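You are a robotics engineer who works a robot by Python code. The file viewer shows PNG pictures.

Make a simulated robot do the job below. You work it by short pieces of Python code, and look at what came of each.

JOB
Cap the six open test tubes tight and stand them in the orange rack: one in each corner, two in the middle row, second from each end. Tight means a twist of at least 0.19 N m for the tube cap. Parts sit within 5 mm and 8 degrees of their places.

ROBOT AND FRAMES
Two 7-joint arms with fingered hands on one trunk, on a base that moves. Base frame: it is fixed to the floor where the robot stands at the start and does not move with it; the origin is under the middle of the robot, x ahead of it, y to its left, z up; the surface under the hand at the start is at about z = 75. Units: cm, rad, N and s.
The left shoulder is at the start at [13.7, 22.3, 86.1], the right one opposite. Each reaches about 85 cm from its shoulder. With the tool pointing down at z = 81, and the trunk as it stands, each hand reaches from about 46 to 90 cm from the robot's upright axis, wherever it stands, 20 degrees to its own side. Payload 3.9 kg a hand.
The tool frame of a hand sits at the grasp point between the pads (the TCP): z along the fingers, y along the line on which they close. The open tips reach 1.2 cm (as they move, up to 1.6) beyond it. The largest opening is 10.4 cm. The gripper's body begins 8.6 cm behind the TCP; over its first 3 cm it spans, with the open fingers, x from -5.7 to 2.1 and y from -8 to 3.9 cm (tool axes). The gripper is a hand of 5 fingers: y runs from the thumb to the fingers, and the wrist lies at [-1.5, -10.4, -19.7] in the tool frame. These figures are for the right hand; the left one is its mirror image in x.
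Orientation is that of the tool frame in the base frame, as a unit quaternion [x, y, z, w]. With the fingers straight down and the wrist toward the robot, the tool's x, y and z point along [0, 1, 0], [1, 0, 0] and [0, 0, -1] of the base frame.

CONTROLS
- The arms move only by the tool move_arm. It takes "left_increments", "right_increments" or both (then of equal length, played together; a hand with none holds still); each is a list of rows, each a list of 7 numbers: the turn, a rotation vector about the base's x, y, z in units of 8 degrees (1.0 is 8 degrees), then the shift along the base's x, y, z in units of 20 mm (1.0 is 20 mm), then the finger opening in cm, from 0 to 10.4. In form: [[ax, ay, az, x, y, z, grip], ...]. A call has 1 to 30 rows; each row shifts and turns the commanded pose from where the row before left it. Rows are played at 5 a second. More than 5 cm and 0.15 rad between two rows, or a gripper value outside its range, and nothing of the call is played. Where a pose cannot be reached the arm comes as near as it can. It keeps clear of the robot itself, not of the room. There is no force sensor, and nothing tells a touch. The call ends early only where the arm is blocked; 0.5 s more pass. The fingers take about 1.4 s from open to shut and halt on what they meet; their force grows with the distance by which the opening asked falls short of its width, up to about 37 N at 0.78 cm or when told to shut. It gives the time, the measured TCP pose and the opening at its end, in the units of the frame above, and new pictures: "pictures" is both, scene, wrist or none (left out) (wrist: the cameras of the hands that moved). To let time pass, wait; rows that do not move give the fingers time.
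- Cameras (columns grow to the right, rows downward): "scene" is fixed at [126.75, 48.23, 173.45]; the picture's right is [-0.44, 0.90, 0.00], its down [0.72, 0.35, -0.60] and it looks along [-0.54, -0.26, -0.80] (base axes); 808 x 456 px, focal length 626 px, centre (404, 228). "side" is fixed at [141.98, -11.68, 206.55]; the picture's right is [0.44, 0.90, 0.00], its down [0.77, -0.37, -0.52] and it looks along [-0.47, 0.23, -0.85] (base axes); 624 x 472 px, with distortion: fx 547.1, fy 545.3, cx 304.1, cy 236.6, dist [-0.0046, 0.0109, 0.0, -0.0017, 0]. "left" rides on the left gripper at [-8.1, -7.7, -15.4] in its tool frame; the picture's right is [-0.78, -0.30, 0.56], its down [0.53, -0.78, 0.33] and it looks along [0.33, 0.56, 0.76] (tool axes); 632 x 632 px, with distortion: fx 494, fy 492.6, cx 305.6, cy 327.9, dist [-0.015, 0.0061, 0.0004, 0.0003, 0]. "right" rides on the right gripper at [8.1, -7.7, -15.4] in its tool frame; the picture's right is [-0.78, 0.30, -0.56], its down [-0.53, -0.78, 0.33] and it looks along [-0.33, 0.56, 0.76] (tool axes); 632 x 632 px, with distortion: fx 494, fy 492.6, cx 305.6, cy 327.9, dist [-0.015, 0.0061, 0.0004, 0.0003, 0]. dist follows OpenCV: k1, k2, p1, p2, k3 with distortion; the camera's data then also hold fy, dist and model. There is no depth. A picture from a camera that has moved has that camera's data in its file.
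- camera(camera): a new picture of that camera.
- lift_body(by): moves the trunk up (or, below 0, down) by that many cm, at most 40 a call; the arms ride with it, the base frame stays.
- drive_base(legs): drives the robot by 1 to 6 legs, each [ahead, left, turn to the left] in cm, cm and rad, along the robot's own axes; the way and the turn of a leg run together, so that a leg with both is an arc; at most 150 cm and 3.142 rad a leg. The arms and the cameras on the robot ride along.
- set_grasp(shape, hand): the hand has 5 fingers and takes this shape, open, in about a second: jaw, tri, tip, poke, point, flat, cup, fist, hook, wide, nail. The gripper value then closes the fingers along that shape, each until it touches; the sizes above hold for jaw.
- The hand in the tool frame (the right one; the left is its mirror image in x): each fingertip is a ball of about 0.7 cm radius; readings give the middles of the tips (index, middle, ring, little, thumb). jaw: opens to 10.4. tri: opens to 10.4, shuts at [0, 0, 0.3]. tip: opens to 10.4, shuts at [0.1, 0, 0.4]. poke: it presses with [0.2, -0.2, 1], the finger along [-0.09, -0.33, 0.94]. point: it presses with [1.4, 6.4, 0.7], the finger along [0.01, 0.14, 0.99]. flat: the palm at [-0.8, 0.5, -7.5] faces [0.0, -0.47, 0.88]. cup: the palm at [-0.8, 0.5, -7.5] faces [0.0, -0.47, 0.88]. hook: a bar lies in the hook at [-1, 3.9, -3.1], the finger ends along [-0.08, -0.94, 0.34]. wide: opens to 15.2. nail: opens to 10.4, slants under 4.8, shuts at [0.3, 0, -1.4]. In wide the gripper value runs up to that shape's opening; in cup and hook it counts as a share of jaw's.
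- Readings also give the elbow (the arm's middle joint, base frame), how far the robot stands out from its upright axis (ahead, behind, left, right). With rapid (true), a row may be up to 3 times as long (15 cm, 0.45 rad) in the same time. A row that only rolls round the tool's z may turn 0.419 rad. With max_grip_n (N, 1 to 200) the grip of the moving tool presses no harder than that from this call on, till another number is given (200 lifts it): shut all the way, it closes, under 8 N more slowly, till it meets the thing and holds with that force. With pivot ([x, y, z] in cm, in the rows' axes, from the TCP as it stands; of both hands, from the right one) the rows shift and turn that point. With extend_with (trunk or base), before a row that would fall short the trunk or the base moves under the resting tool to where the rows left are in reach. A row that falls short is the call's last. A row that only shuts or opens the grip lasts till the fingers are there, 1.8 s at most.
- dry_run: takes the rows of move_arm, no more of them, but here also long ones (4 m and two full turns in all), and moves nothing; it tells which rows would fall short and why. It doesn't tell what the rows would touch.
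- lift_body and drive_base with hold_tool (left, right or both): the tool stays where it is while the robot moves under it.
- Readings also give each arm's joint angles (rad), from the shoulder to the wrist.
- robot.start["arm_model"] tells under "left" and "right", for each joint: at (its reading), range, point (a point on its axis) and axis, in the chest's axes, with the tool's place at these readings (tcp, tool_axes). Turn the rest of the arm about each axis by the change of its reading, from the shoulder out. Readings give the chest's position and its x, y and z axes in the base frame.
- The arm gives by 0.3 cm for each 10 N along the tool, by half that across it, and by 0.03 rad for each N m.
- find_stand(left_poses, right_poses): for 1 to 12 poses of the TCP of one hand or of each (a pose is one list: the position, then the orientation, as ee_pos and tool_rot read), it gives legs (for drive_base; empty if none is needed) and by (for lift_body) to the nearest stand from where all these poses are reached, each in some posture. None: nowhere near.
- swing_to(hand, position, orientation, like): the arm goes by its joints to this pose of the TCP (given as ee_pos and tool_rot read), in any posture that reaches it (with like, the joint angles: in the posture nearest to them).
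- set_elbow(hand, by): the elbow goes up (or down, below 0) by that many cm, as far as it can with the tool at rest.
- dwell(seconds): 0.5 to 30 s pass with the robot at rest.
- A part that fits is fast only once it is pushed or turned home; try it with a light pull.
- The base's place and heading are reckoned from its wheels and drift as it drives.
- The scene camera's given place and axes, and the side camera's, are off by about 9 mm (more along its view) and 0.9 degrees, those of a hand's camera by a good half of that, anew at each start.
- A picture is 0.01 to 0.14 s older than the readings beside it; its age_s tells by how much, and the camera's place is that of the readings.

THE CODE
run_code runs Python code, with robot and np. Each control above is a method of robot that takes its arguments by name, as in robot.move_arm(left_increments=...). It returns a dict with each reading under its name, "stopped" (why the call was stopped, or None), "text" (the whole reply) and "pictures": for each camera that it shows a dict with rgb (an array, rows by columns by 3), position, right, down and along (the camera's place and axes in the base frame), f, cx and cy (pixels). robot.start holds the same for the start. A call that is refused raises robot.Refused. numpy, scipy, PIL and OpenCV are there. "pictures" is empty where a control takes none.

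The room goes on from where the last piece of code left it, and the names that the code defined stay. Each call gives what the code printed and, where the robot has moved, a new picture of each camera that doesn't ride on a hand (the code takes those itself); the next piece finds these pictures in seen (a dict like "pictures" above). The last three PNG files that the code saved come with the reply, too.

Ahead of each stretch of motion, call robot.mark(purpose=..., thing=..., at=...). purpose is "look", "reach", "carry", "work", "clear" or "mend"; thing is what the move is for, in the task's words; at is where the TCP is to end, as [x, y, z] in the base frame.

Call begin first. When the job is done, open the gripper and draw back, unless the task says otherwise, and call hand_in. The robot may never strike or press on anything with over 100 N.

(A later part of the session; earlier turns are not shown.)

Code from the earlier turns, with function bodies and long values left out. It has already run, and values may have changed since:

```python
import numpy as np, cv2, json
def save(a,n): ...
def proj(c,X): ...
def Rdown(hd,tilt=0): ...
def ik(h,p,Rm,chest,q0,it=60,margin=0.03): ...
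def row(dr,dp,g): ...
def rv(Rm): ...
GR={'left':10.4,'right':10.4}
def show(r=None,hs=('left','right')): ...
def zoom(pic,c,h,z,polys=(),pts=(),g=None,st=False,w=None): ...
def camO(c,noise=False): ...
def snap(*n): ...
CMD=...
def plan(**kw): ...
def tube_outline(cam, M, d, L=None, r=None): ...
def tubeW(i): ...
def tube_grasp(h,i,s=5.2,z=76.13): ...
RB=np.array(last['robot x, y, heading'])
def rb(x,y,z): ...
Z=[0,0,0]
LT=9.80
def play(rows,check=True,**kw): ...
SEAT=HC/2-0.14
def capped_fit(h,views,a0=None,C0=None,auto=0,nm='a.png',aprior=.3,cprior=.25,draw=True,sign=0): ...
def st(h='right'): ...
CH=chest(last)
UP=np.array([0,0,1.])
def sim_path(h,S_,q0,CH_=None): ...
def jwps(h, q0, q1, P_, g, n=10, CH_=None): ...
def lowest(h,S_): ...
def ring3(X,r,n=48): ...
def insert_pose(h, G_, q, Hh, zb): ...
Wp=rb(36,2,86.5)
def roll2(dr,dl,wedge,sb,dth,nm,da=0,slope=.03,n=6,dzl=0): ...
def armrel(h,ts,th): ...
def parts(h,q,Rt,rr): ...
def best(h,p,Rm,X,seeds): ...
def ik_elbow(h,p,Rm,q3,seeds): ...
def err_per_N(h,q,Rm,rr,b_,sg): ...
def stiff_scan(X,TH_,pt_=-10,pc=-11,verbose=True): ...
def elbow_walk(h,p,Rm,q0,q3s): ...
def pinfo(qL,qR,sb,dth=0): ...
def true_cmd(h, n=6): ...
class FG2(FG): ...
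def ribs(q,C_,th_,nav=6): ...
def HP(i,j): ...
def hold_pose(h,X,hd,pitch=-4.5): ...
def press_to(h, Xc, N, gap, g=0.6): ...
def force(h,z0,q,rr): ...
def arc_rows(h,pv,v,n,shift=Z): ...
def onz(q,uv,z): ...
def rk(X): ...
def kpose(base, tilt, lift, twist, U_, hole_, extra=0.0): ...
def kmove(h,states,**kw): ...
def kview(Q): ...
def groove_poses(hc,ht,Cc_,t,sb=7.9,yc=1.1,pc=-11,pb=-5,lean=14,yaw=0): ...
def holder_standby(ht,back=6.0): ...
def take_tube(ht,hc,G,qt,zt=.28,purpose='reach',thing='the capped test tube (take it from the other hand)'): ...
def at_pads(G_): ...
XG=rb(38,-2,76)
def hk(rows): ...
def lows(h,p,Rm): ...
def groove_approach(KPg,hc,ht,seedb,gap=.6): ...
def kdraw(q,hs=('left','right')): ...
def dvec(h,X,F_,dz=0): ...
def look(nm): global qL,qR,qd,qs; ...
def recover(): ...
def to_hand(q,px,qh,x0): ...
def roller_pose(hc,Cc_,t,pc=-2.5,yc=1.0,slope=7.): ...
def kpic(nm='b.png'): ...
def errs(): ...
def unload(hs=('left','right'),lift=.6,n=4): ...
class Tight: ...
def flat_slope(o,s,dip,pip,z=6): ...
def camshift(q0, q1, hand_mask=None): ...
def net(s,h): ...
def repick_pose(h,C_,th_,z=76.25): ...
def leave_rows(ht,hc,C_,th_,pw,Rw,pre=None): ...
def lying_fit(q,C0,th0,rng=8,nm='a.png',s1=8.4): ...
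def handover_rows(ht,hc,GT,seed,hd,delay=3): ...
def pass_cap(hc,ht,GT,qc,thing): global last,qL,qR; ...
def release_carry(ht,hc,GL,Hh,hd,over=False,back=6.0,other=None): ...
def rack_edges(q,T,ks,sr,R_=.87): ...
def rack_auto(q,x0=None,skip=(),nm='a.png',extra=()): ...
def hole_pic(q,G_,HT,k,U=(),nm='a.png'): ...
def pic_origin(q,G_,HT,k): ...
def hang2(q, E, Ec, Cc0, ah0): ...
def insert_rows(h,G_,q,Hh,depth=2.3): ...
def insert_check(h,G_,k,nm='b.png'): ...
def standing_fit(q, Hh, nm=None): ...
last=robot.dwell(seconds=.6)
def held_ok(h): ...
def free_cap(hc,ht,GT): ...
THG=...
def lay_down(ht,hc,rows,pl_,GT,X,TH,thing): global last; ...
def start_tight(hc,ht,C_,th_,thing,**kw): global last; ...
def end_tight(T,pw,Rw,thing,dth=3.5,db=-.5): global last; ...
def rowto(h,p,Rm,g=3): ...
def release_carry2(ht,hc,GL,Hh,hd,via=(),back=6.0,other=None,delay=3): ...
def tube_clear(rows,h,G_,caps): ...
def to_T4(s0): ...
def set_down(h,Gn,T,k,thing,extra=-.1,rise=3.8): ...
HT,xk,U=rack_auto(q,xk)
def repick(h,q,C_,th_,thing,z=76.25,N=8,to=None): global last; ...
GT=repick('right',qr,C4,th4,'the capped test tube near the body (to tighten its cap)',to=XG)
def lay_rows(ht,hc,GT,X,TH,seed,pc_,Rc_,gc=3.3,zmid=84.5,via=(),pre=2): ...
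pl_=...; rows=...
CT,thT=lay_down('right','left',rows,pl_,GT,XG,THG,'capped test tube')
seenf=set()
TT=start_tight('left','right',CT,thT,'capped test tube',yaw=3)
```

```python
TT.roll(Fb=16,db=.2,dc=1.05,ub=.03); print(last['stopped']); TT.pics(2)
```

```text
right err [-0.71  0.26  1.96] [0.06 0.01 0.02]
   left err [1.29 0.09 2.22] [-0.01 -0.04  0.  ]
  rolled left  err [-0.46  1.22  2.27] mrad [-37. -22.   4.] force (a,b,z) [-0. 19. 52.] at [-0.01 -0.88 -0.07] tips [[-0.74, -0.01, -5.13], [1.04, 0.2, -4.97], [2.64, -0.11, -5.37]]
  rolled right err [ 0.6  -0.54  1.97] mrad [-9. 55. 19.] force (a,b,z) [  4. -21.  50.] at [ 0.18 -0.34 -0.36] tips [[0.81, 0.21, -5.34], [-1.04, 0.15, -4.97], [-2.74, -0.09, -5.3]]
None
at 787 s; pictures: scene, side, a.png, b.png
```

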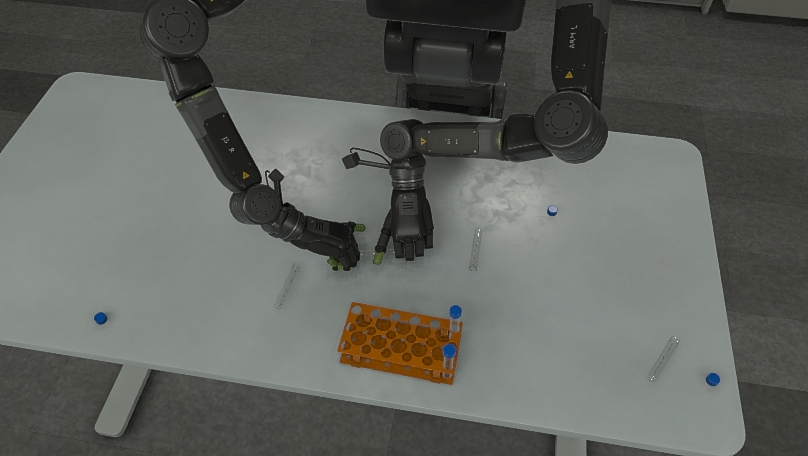

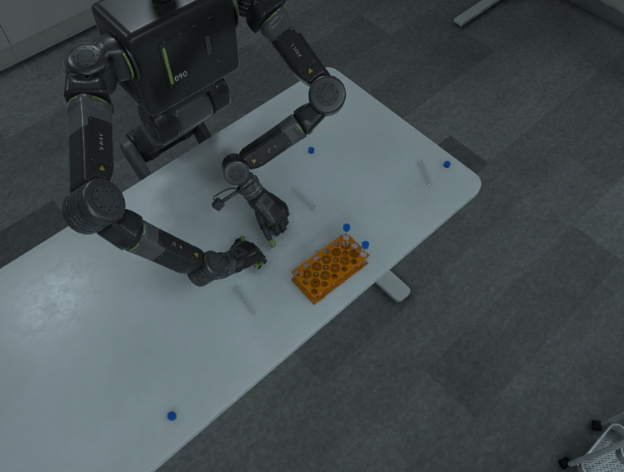

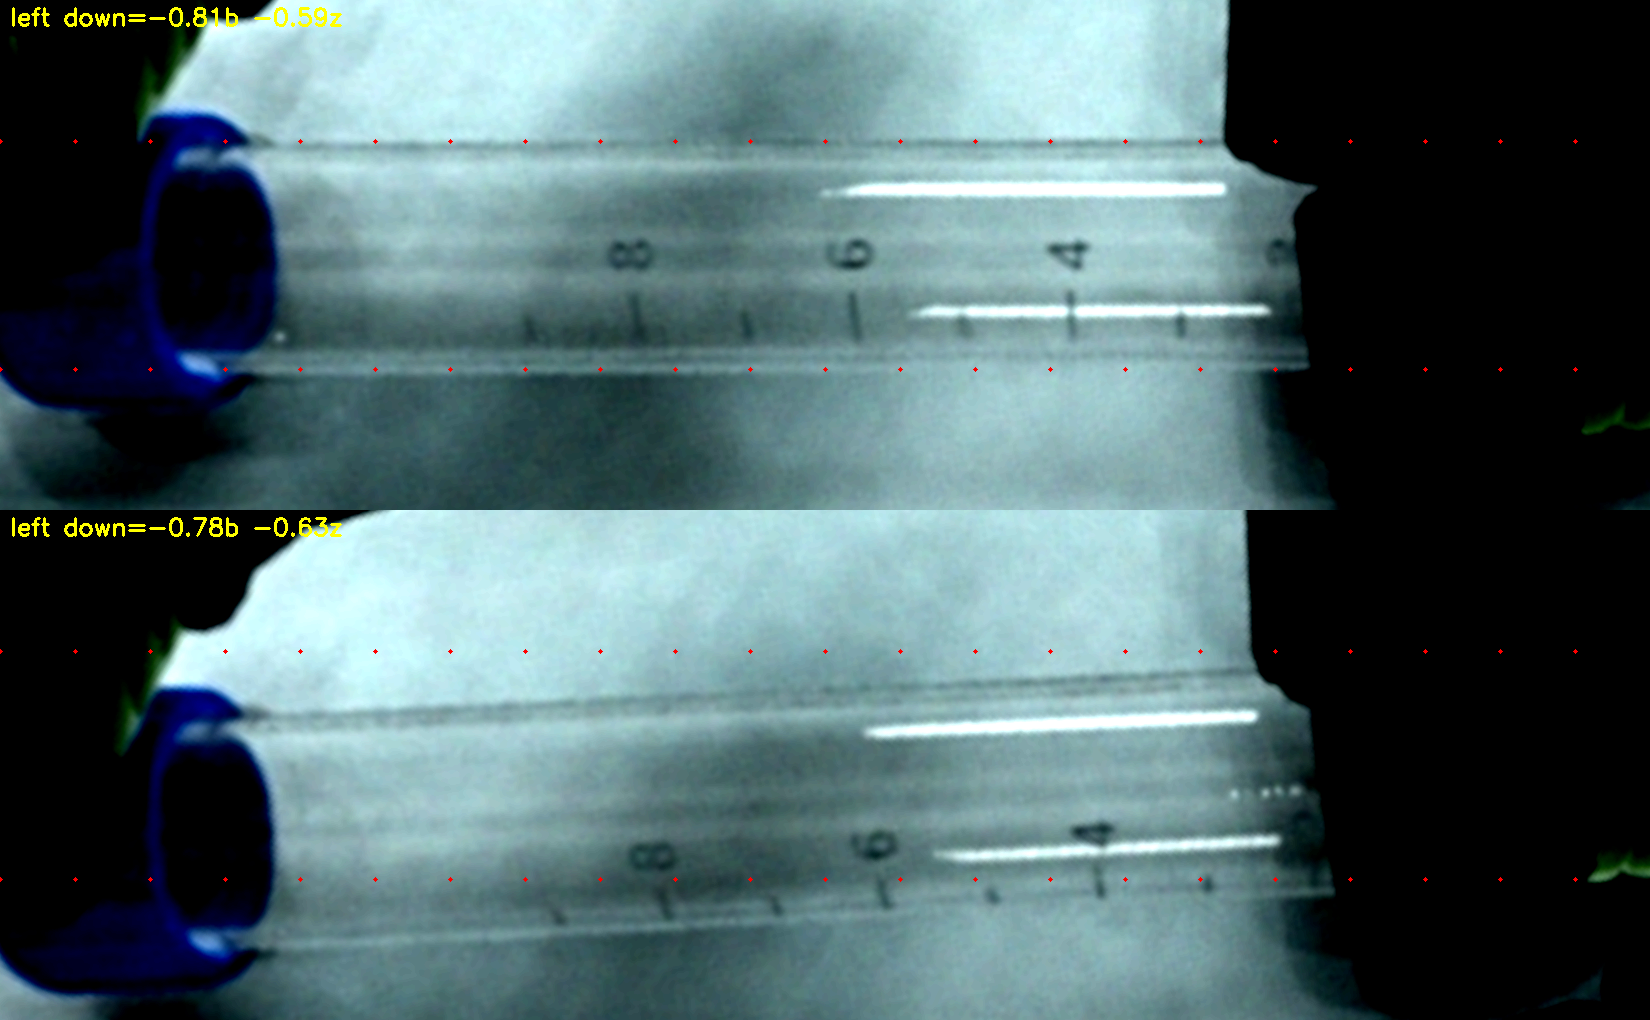

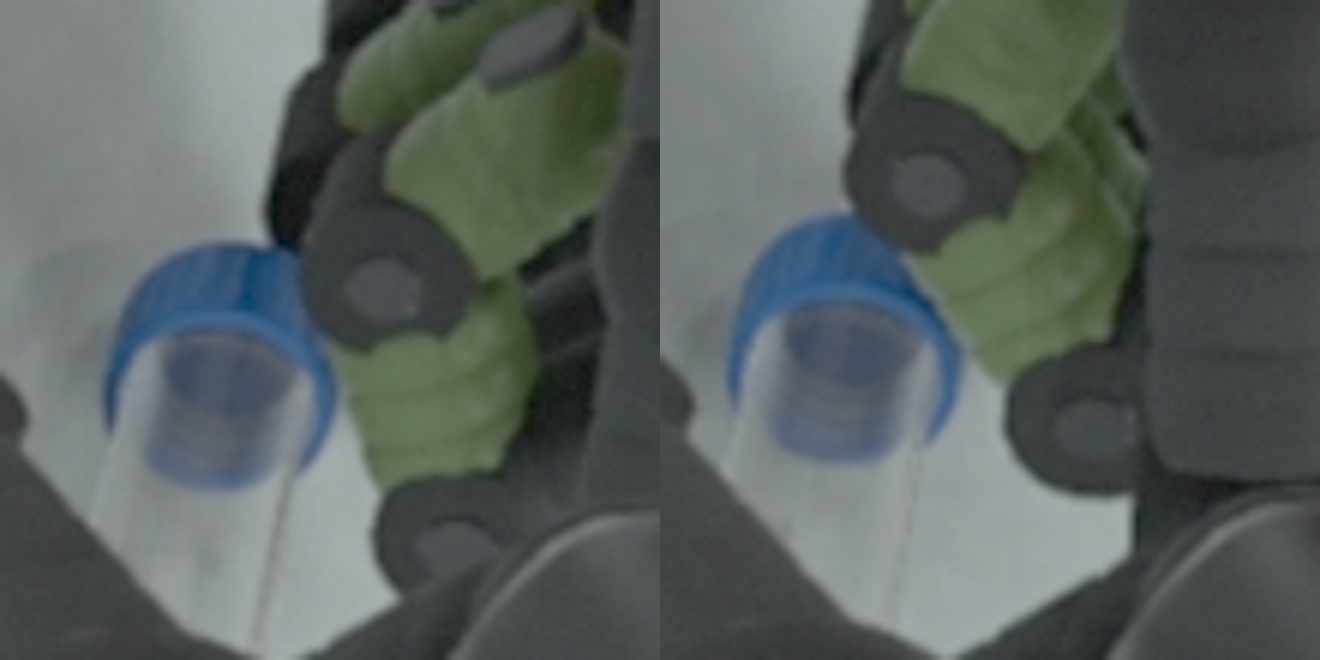

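```python
q,CT,thT=end_tight(TT,rb(36,15,92),Rdown(RB[2]-np.radians(20)),'capped test tube'); print(CT,np.degrees(thT))
```

```text
14 10 every row is in reach [ 3.5  3.2  2.8  2.6  2.5  2.5  2.5  3.5  5.1  6.5  7.9  9.  10.4 12.4 13.8 14.2 13.7 11.7 10.3  9.7]
[ 1.4   0.51 -2.15  2.03  0.35 -1.13  1.82  1.  ] [ 1.69  0.95 -2.08  2.38  0.62 -1.03  1.41  1.  ]
   right err [-0.05  0.1   0.09] [-0.  0.  0.]
   left err [-0.04  0.08  0.03] [ 0.  0. -0.]
cap [66.39 17.83 76.09] th 117.1
[66.39 17.83 76.09] 117.08231111437524
at 794 s; pictures: scene, side, b.png
```

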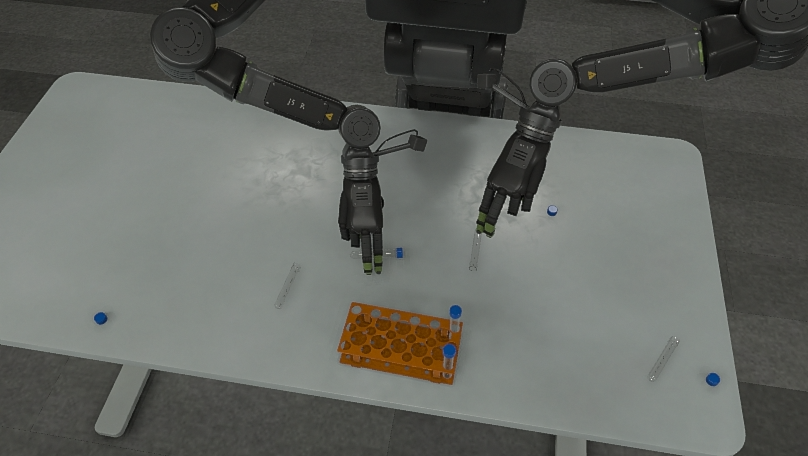

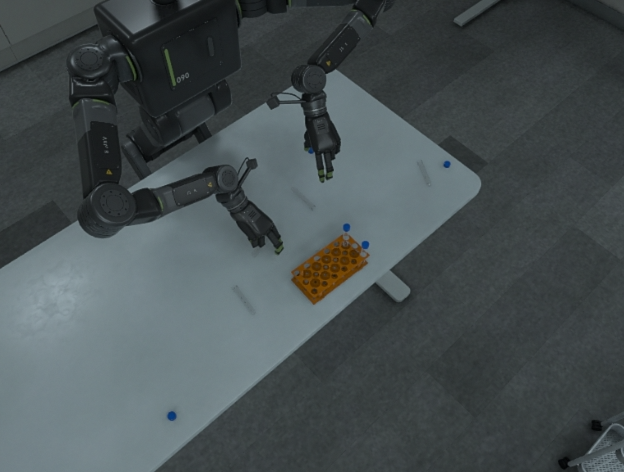

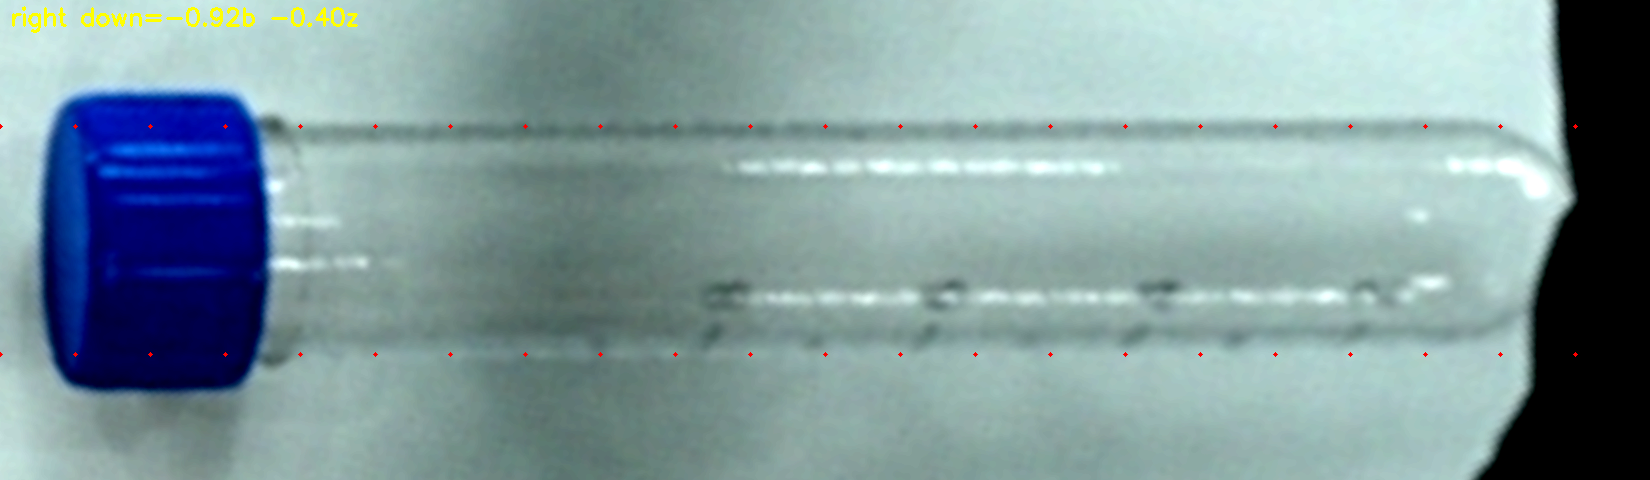

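```python
GT=repick('right',q,CT,thT,'the capped test tube (cap tight)'); ok=held_ok('right'); print(ok)
rows=handover_rows('right','left',GT,[.2,.7,-1.1,1.84,.95,.35,1.1],-45)
```

```text
right err [-0.1  -0.08  0.01] [-0.  0. -0.]
   right err [-0.1  -0.08  0.01] [-0.  0. -0.]
   right err [-0.11 -0.11 -0.03] [-0.  0. -0.]
   right w 1.4 I [0.82, 1.33, 0.42] M [-0.89, 1.36, 0.44] T [-0.01, -1.2, 0.22]
cap in hand [ 5.06  0.11 -0.14] axis in hand [-1.   -0.01  0.03] sd [0.04 0.09 0.17 0.01 0.01] 
  C [66.48 17.84 78.9 ] a [-0.44  0.9   0.03] (88.3 deg off vertical) bottom [70.62  9.4  78.62] off [-0.11] cost 3.9/91
[0.   0.03 0.02]
pad gap 2.54
True
[ 0.07  0.58 -0.91  1.82  1.05  0.21  0.9 ] True
16 9 every row is in reach [12.2 11.9 11.8 12.2 12.9 13.6 12.9 12.3 11.7 10.5  8.7  7.1  5.8  4.3  2.7  1.9  2.   2.2] 77.64099999999998
[ 1.76  0.58 -1.98  2.23  0.87 -0.87  1.16  1.  ]
at 800 s; pictures: scene, side, a.png
```

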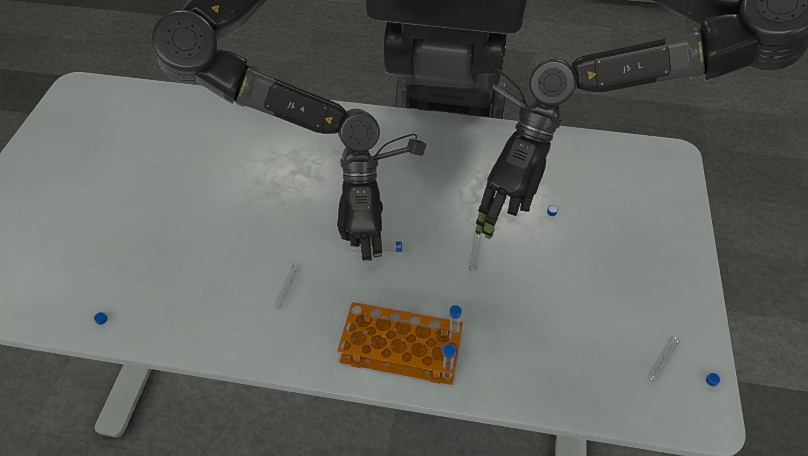

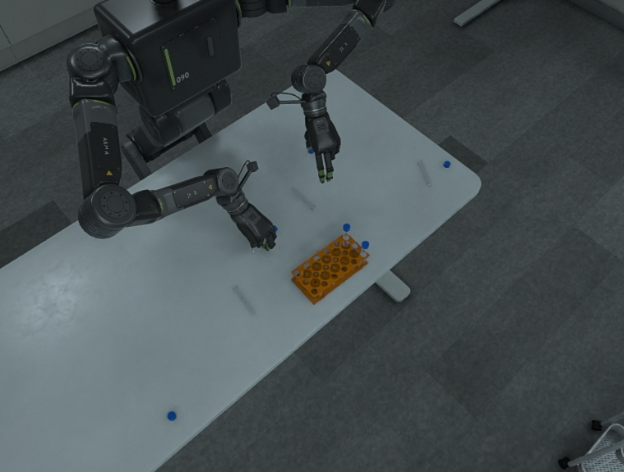

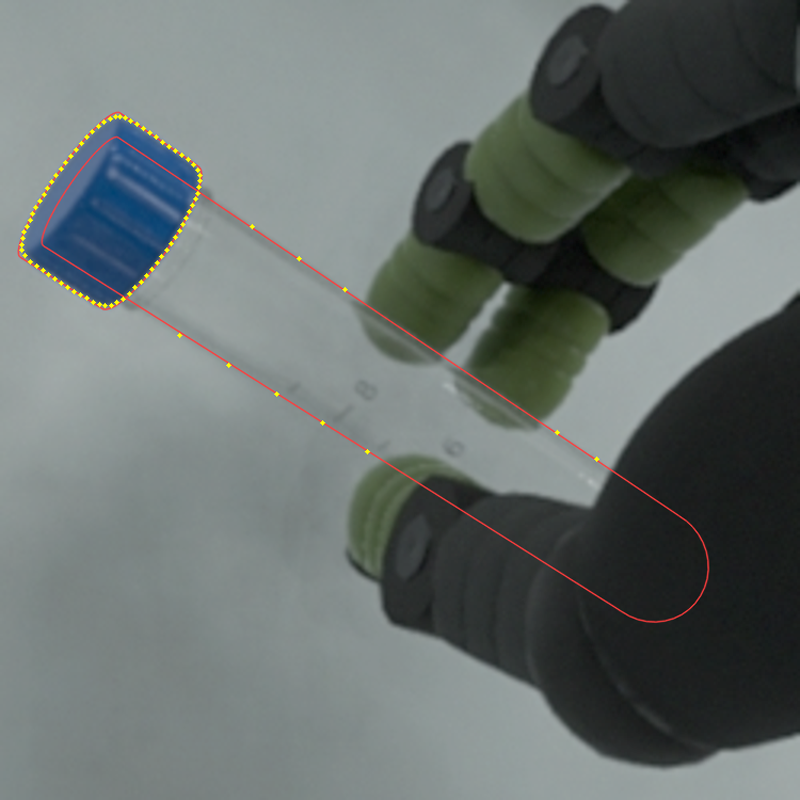

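```python
robot.mark(purpose='carry',thing='the capped test tube (upright, to pass it to the other hand)',at=[float(x) for x in Wp])
play(rows); st('right')
qt,qc=snap('right','left')
GT=capped_fit('right',[(qt,None),(qc,None)],a0=GT['ah'],C0=GT['Cc'],cprior=.25,aprior=.04,auto=2); print(at_pads(GT))
```

```text
right err [-0.19 -0.11  0.01] [-0.  0. -0.]
   left err [0.23 0.16 0.02] [ 0. -0. -0.]
   right w 1.21 I [0.82, 1.33, 0.42] M [-0.94, 1.43, 0.29] T [0.07, -1.33, 0.25]
cap in hand [5.01 0.03 0.08] axis in hand [-1.    0.01  0.05] sd [0.03 0.06 0.11 0.   0.01] 
  C [63.6  21.45 91.58] a [-0.02 -0.02  1.  ] (1.6 deg off vertical) bottom [63.79 21.64 82.18] off [-0.17 -0.12 -0.16  0.11 -0.18] cost 10.9/158
[0.   0.06 0.34]
at 805 s; pictures: scene, side, a.png
```

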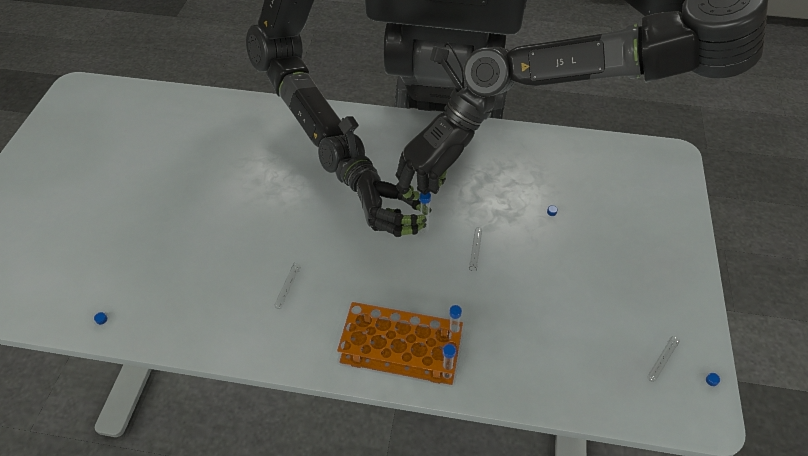

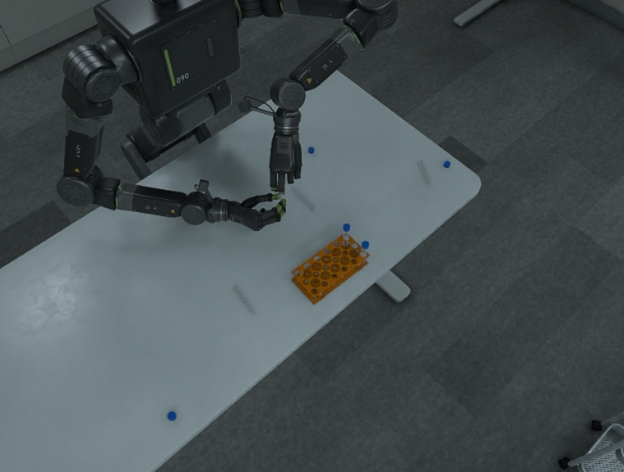

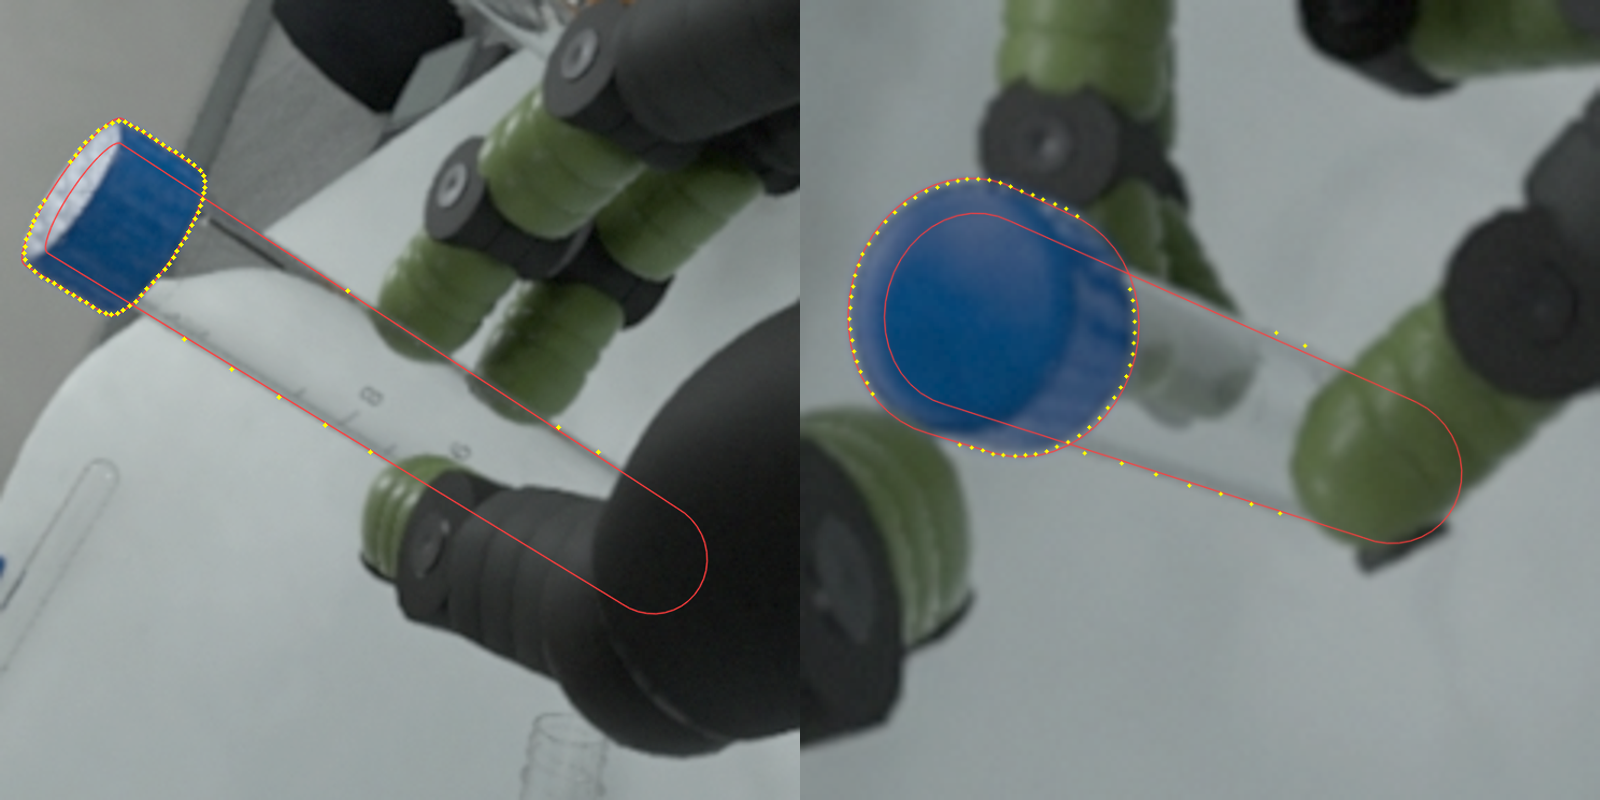

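```python
GL,G2=pass_cap('left','right',GT,qc,'cap of the capped test tube (take it from the other hand)')
```

```text
left err [ 0.07  0.13 -0.06] [0. 0. 0.]
cap in hand [4.97 0.07 0.18] axis in hand [-1.   -0.    0.03] sd [0.03 0.05 0.1  0.01 0.01] 
  C [63.63 21.56 91.55] a [-0.01  0.    1.  ] (0.7 deg off vertical) bottom [63.75 21.56 82.15] off [-0.12 -0.14 -0.07 -0.04  0.02] cost 19.5/184
cap in the taking hand [0.18 0.13 0.52] [ 0.02 -0.   -1.  ]
   left err [ 0.09  0.12 -0.08] [0. 0. 0.]
   left w 1.11 I [-0.9, 1.08, 0.42] M [0.92, 1.38, 0.48] T [-0.07, -1.32, 0.42]
   right w 1.21 I [0.82, 1.33, 0.42] M [-0.94, 1.43, 0.29] T [0.07, -1.33, 0.25]
cap in hand [0.2  0.28 0.5 ] axis in hand [0. 0. 1.] sd [0.06 0.06 0.1  0.01 0.01] 
  C [63.9  21.63 91.63] a [-0.02 -0.02  1.  ] (1.8 deg off vertical) bottom [64.1  21.85 82.23] off [ 0.07 -0.04  0.07 -0.09 -0.03] cost 13.0/81
at 808 s; pictures: scene, side, a.png
```

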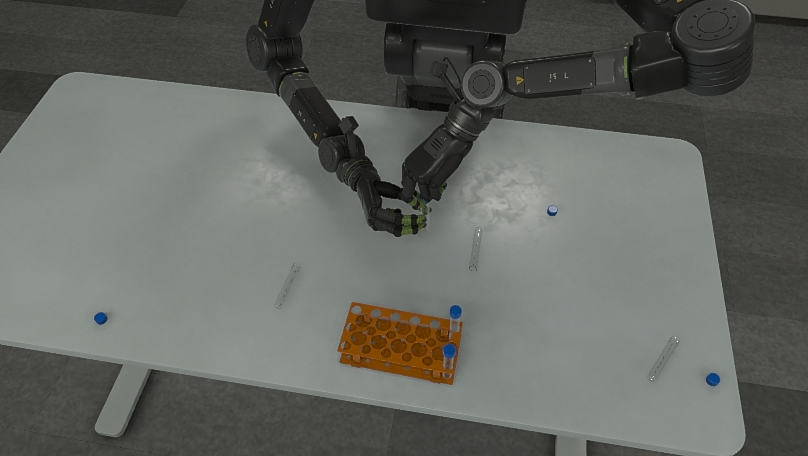

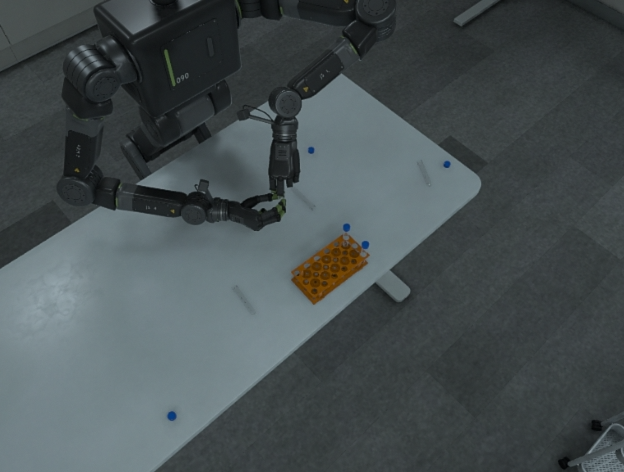

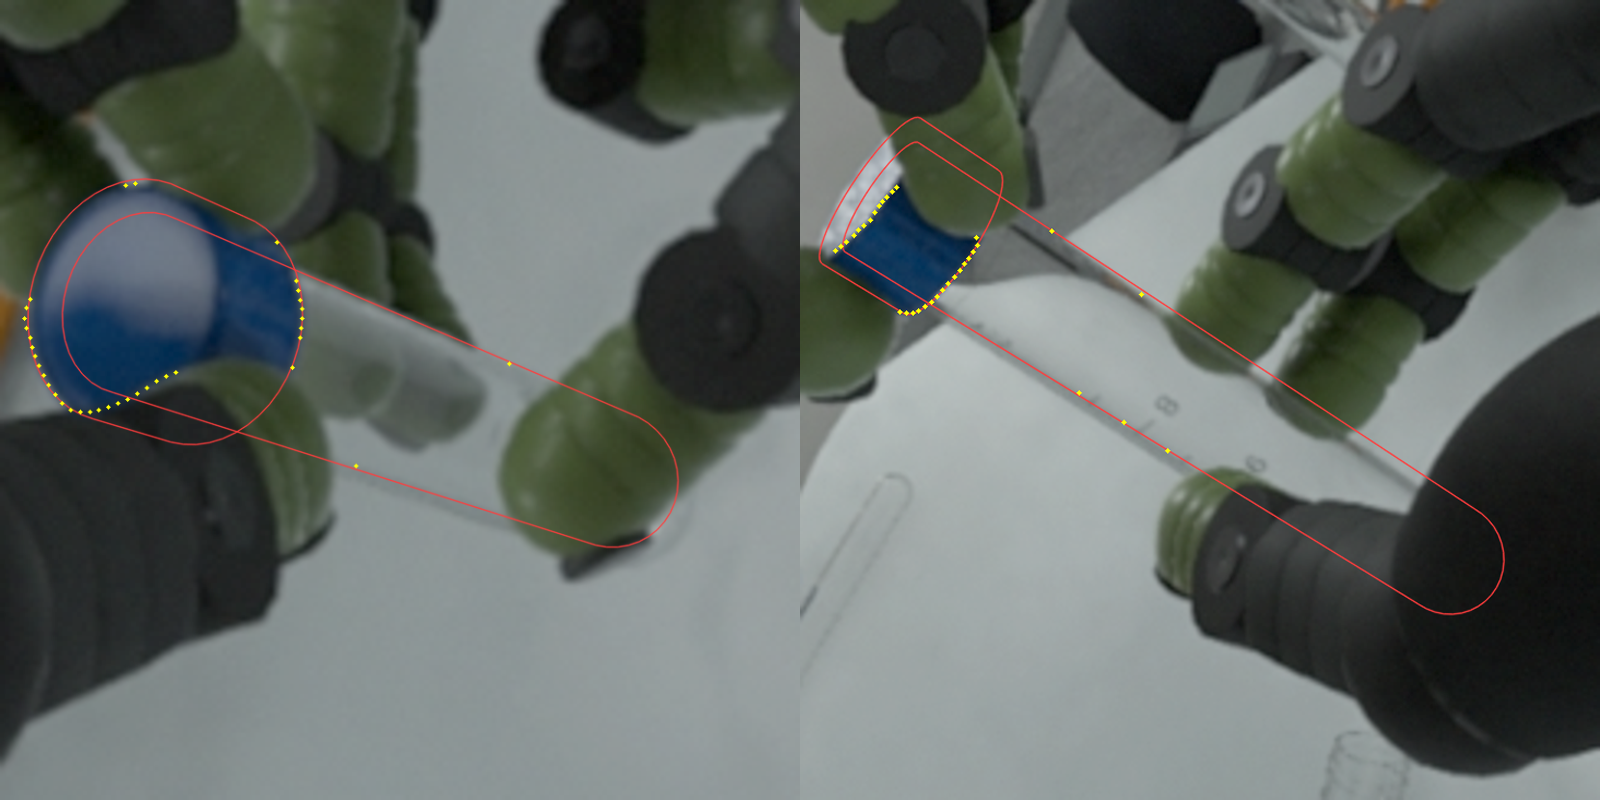

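```python
pg0,Rg0=tube_grasp('right',0); print(pg0,tubeW(0))
def goto_rows(h,pt_,Rt_,seed,zmid,g=3.2,v=3.0,via=None):
    def f(s0):
        q0,_=ik(h,*s0,CH,last[h+'_joint angles']); q1,ok=ik(h,pt_,Rt_,CH,seed,it=100); print(np.round(q0,2),np.round(q1,2),ok)
        W=jwps(h,q0,q1,[s0[0]]+([np.r_[(s0[0][:2]+pt_[:2])/2,zmid]] if via is None else list(via))+[pt_],max(GR[h],g))
        r,S=plan(v=v,w=.13,start={h:s0},**{h:[w[:3] for w in W[:-1]]+[(pt_,Rt_,g)]}); print('low',lowest(h,S[h][:-2]),np.round(sim_path(h,S[h],q0)[[0,4,8,-1]],2)); return r[h]
    return f
k=(0,2); Hh=HT(k); print(Hh)
g_=GR['right']; GR['right']=4.2
f0=goto_rows('right',pg0+UP*2.4,Rg0,[1.2,.73,-1.75,1.17,-.93,.82,1.7],86,via=[np.array([70.,6,87]),np.r_[pg0[:2]+[-3,0],82.5]])
rows,tl=release_carry2('right','left',GL,Hh,-48,other=f0,delay=4); GR['right']=g_
print(tube_clear(rows,'left',GL,[HT((5,0)),HT((5,2))]))
```

```text
[82.    2.36 76.13] (array([76.98,  1.31, 75.86]), array([-0.98, -0.18,  0.  ]))
[89.38 18.89 79.58]
[-0.13  0.62 -0.63  1.87 -0.02  0.2   1.94] [ 1.25  0.76 -1.76  1.24 -0.95  0.83  1.75] True
low 78.35921252628935 [[-0.13  0.62 -0.63  1.87 -0.02  0.2   1.94  1.  ]
 [ 0.05  0.85 -0.73  1.84 -0.15  0.3   1.9   1.  ]
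 [ 0.33  1.05 -0.91  1.81 -0.37  0.43  1.9   1.  ]
 [ 1.03  0.76 -1.37  1.24 -1.24  0.99  1.85  1.  ]]
23 13 every row is in reach [ 1.5  3.2  4.   4.   4.3  5.1  6.1  7.1  8.3  9.7 11.2 12.7 13.7 14.6 15.  15.  14.4 13.8 13.3 12.3 11.7 11.4] [ 1.56  0.08 -1.91  0.99  1.7  -0.62  0.07  1.  ]
[17.3 17.3 17.3 17.3 17.3 16.6 15.2 14.  13.1 12.4 12.1 12.1 12.4 13.1 14.1 14.7 15.1 15.4 15.4 15.4 15.4 15.4 15.4 15.4]
at 808 s; pictures: scene, side
```

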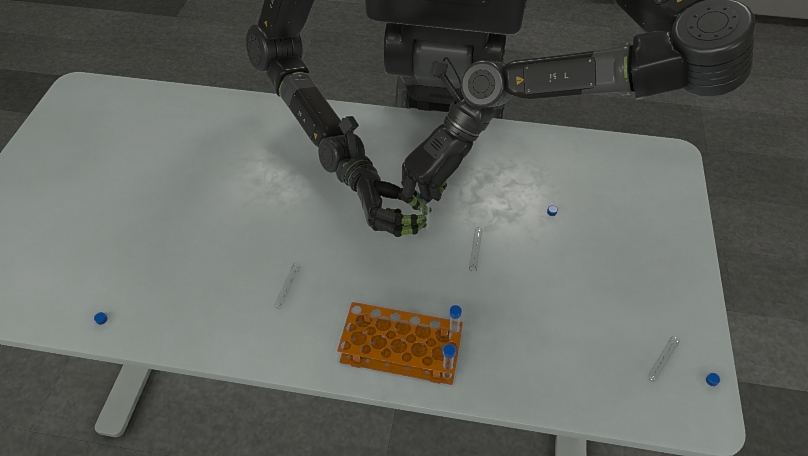

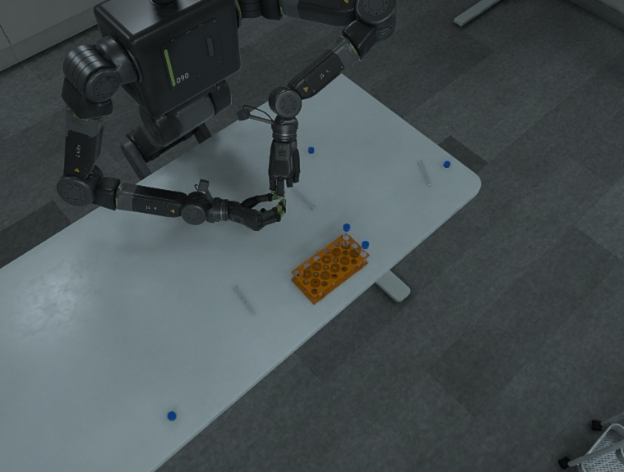

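```python
def carry_in(ht,hc,GL,k,hd,via=(),other=None,delay=4,thing='the capped test tube to a corner hole of the orange rack'):
    global HT,xk
    robot.mark(purpose='clear',thing='let go of the test tube (the other hand has its cap)',at=[float(v) for v in CMD[ht][0]])
    play({ht:[row(Z,Z,4.2)]},free=False)
    rows,tl=release_carry2(ht,hc,GL,HT(k),hd,via=via,other=other,delay=delay)
    robot.mark(purpose='carry',thing=thing,at=[float(v) for v in tl])
    play(rows); st(hc); q=snap(hc); HT,xk,U=rack_auto(q,xk)
    G=capped_fit(hc,[(q,None)],a0=GL['ah'],C0=GL['Cc'],cprior=.1,aprior=.04,auto=2,nm='b.png')
    hole_pic(q,G,HT,k,U); print('bottom - hole',np.round(G['B']-HT(k),2)); return q,G
q,G=carry_in('right','left',GL,k,-48,other=f0); show()
```

```text
right err [-0.13 -0.07  0.02] [-0.  0. -0.]
[-0.13  0.62 -0.63  1.87 -0.02  0.2   1.94] [ 1.25  0.76 -1.76  1.24 -0.95  0.83  1.75] True
low 78.3593256921332 [[-0.13  0.62 -0.63  1.87 -0.02  0.2   1.94  1.  ]
 [ 0.05  0.85 -0.73  1.84 -0.15  0.3   1.9   1.  ]
 [ 0.33  1.05 -0.91  1.81 -0.37  0.43  1.9   1.  ]
 [ 1.03  0.76 -1.37  1.24 -1.24  0.99  1.85  1.  ]]
23 13 every row is in reach [ 1.5  3.2  4.   4.   4.3  5.1  6.1  7.   8.3  9.7 11.2 12.7 13.7 14.6 15.  15.  14.4 13.8 13.3 12.3 11.7 11.4] [ 1.56  0.08 -1.91  0.99  1.7  -0.62  0.07  1.  ]
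   right err [ 0.06  0.04 -0.07] [ 0.01  0.   -0.  ]
   left err [ 0.01  0.01 -0.09] [ 0. -0.  0.]
   left w 1.02 I [-0.86, 1.1, 0.39] M [0.86, 1.36, 0.3] T [-0.07, -1.32, 0.42]
rack [ 0.33 -0.32  0.11  0.01  0.84] n 215 median px 0.54
cap in hand [0.23 0.17 0.48] axis in hand [ 0.01 -0.    1.  ] sd [0.04 0.05 0.08 0.   0.  ] 
  C [89.37 19.   90.39] a [-0.   -0.01  1.  ] (0.4 deg off vertical) bottom [89.39 19.05 80.99] off [-0.18] cost 12.1/73
bottom - hole [0.17 0.32 1.14]
t 815.5 stopped None chest [27.36, 9.64, 121.43]
left [89.05 18.89 90.74] x [ 0.55  0.84 -0.  ] z [ 0. -0. -1.] hd -33.0 w 1.02 
   q [1.55, 0.082, -1.906, 1.004, 1.665, -0.621, 0.101] elb [56.46, 41.79, 119.73] 
   tips [[-0.86, 1.1, 0.39], [0.86, 1.36, 0.3], [2.52, -0.5, -6.52], [3.69, -0.54, -7.02], [-0.07, -1.32, 0.42]]
right [82.06  2.4  78.46] x [-0.98 -0.18  0.  ] z [-0.    0.01 -1.  ] hd 100.1 w 3.16 
   q [1.002, 0.761, -1.33, 1.237, -1.258, 0.997, 1.845] elb [62.86, -25.66, 107.99] 
   tips [[0.75, 2.27, 0.5], [-0.88, 2.36, 0.37], [-2.6, -0.77, -5.5], [-3.71, -0.71, -6.27], [-0.01, -2.33, 0.27]]
at 815 s; pictures: scene, side, b.png, a.png
```

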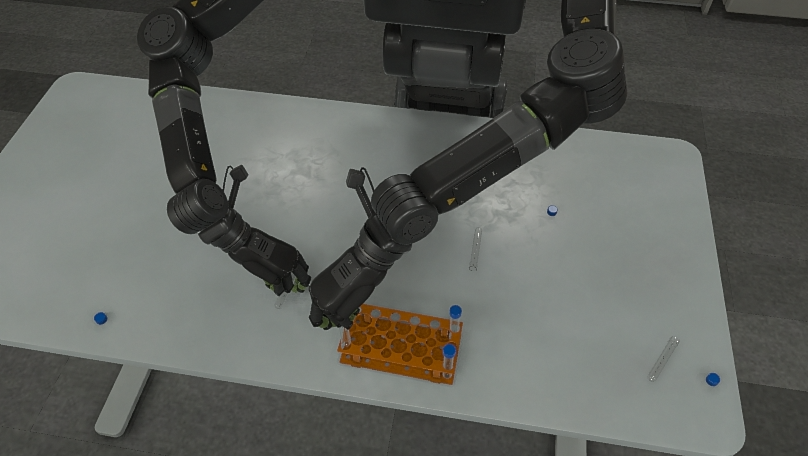

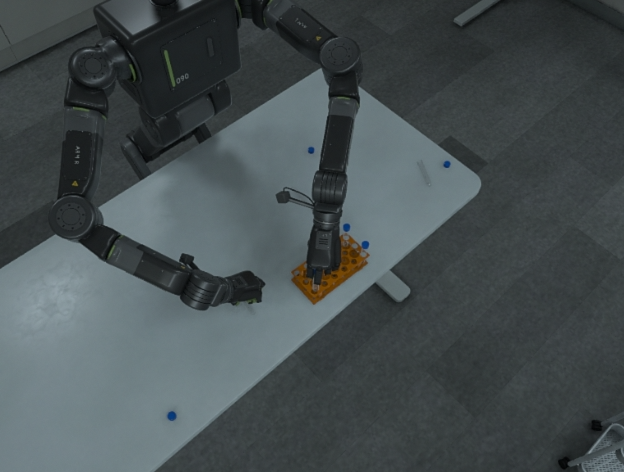

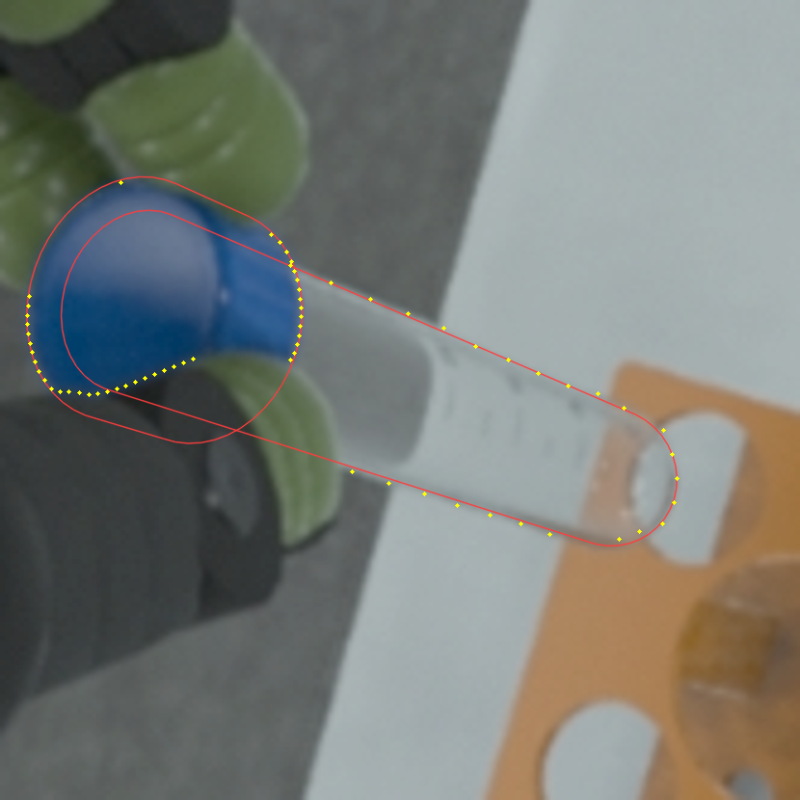

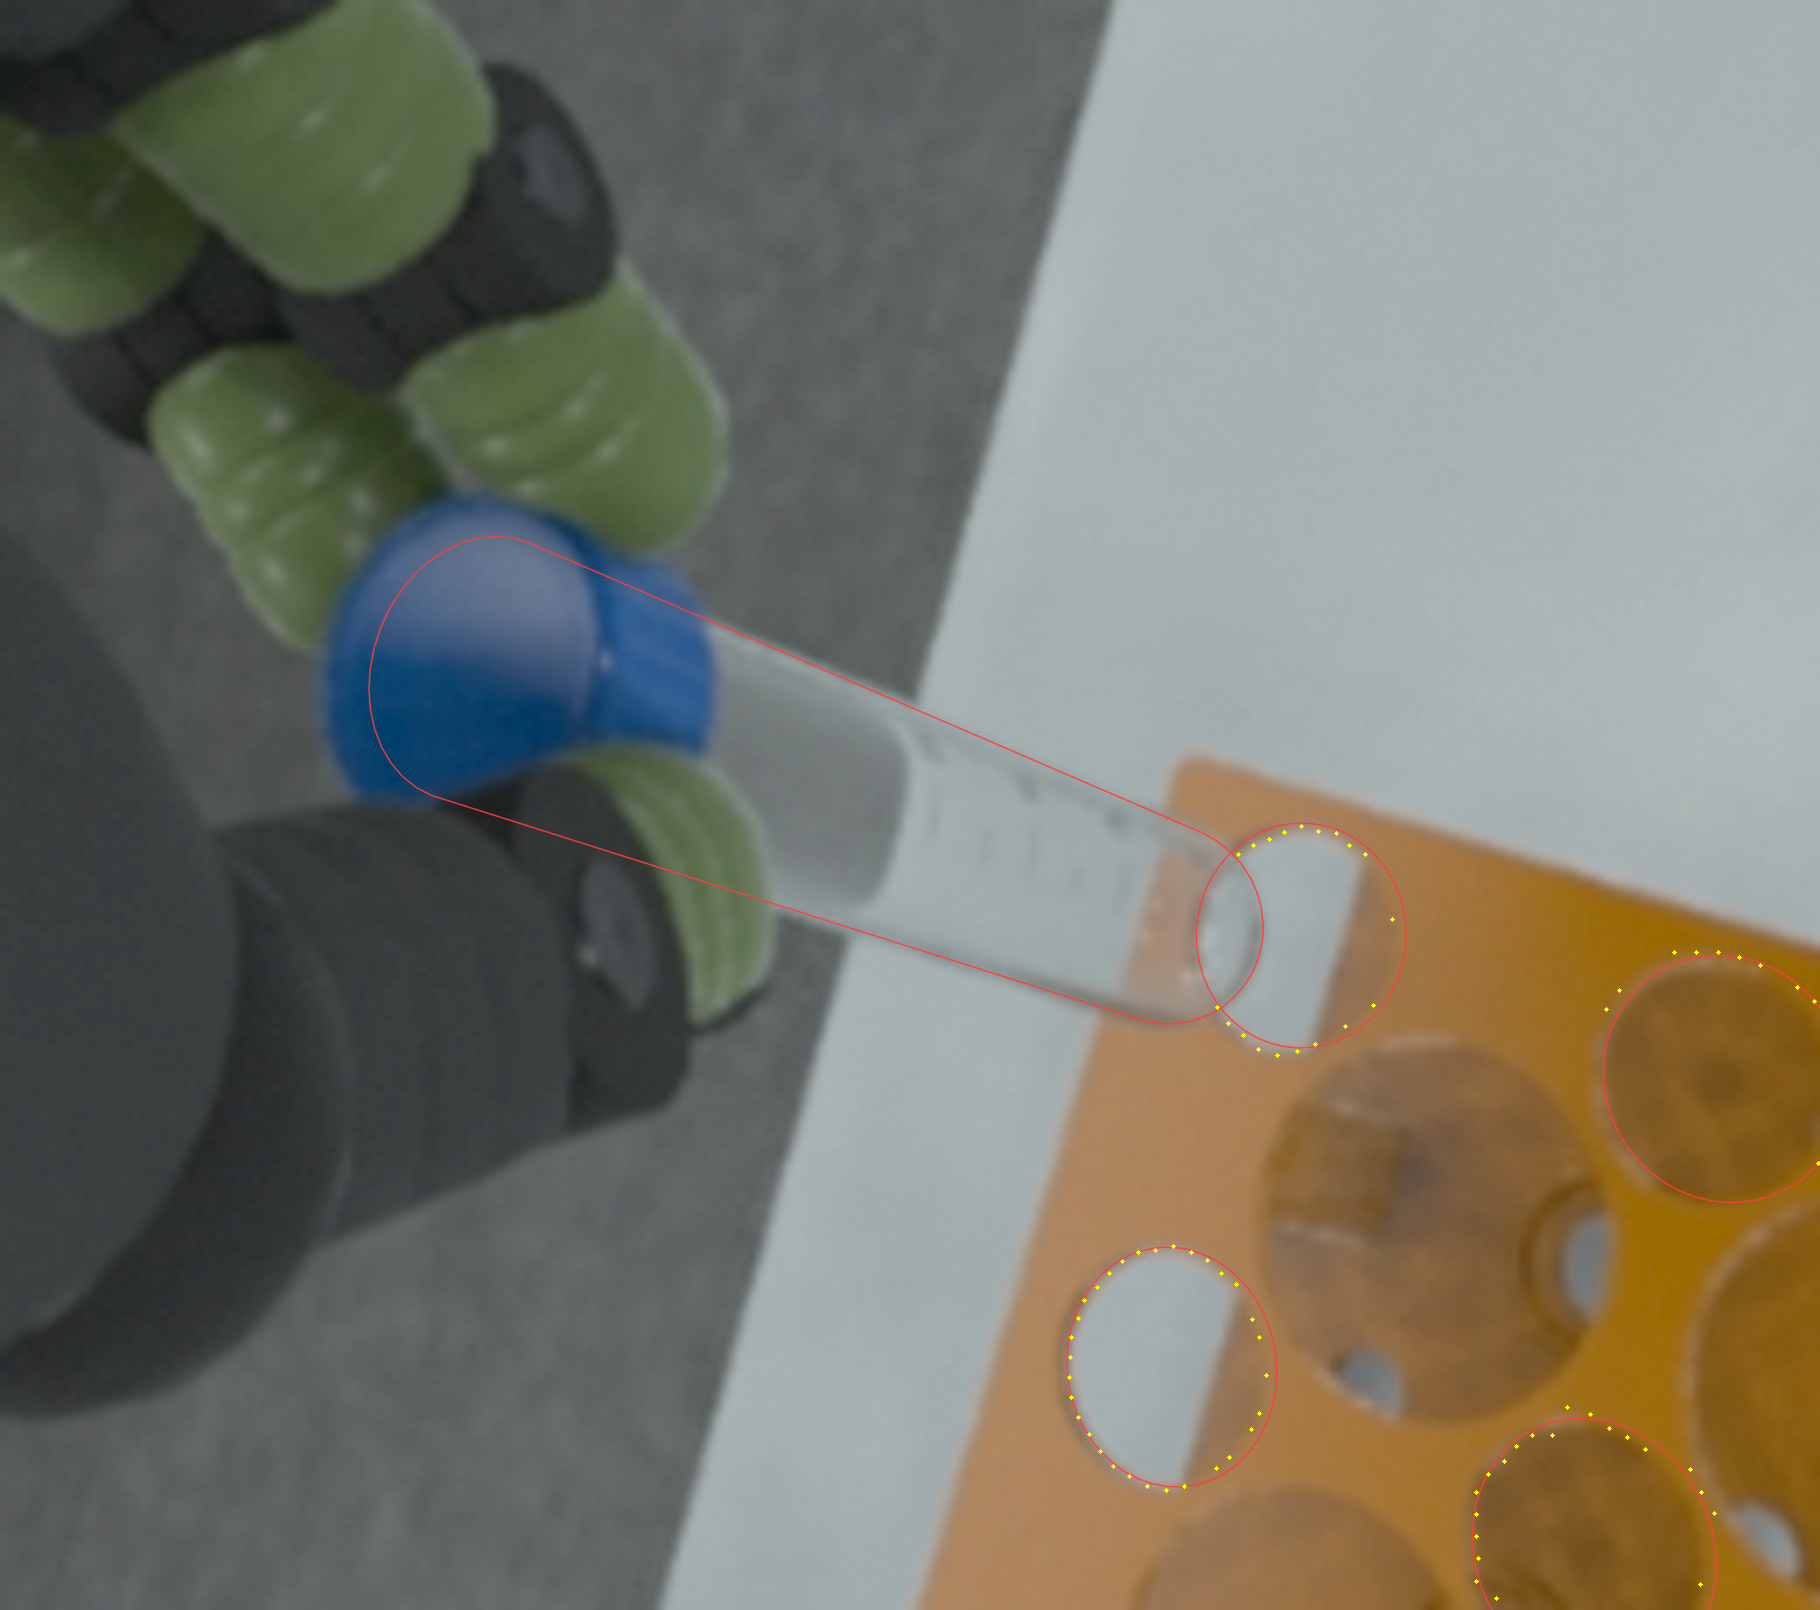

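```python
def tip_in(h,G_,q,k,dz=0.):
    global HT,xk
    t1,R1=insert_pose(h,G_,q,HT(k),HT(k)[2]+dz); pl,Rl=CMD[h]; v=rv(R1@Rl.T); d=t1-pl
    play({h:[row(v*f,d*[f,f,g],0) for f,g in((.45,.25),(.4,.35),(.15,.28),(0,.12))]},free=False)
    q=snap(h); HT,xk,U=rack_auto(q,xk); G=capped_fit(h,[(q,None)],a0=G_['ah'],C0=G_['Cc'],cprior=.06,aprior=.02,auto=2,draw=False)
    print('bottom - hole',np.round(G['B']-HT(k),2)); hole_pic(q,G,HT,k,U); return q,G
q,G=tip_in('left',G,q,k)
qr=snap('right'); T_r,x_r,U_r=rack_auto(qr,xk); cam=camO(qr); sh=T_r(k)-HT(k)
save(zoom(qr,proj(cam,T_r(k)+UP*1.5)[0],70,10,[proj(cam,ring3(T_r((i,j)),.87)) for i in range(3) for j in range(3)]+[tube_outline(cam,G['C']+sh+G['a']*SEAT,G['a'],L=LT)[0]],g=.7),'b.png')
```

```text
left err [-0.09  0.06 -0.1 ] [ 0.01 -0.    0.  ]
rack [ 0.33 -0.22  0.03  0.01  0.84] n 203 median px 0.56
cap in hand [0.24 0.17 0.47] axis in hand [0.01 0.   1.  ] sd [0.03 0.03 0.05 0.   0.01] 
  C [89.13 18.8  89.19] a [-0.01 -0.01  1.  ] (0.5 deg off vertical) bottom [89.19 18.85 79.79] off [-0.22] cost 15.2/71
bottom - hole [0.01 0.05 0.02]
rack [ 0.17 -0.15 -0.1   0.01  0.76] n 293 median px 0.48
at 817 s; pictures: scene, side, a.png, b.png
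```

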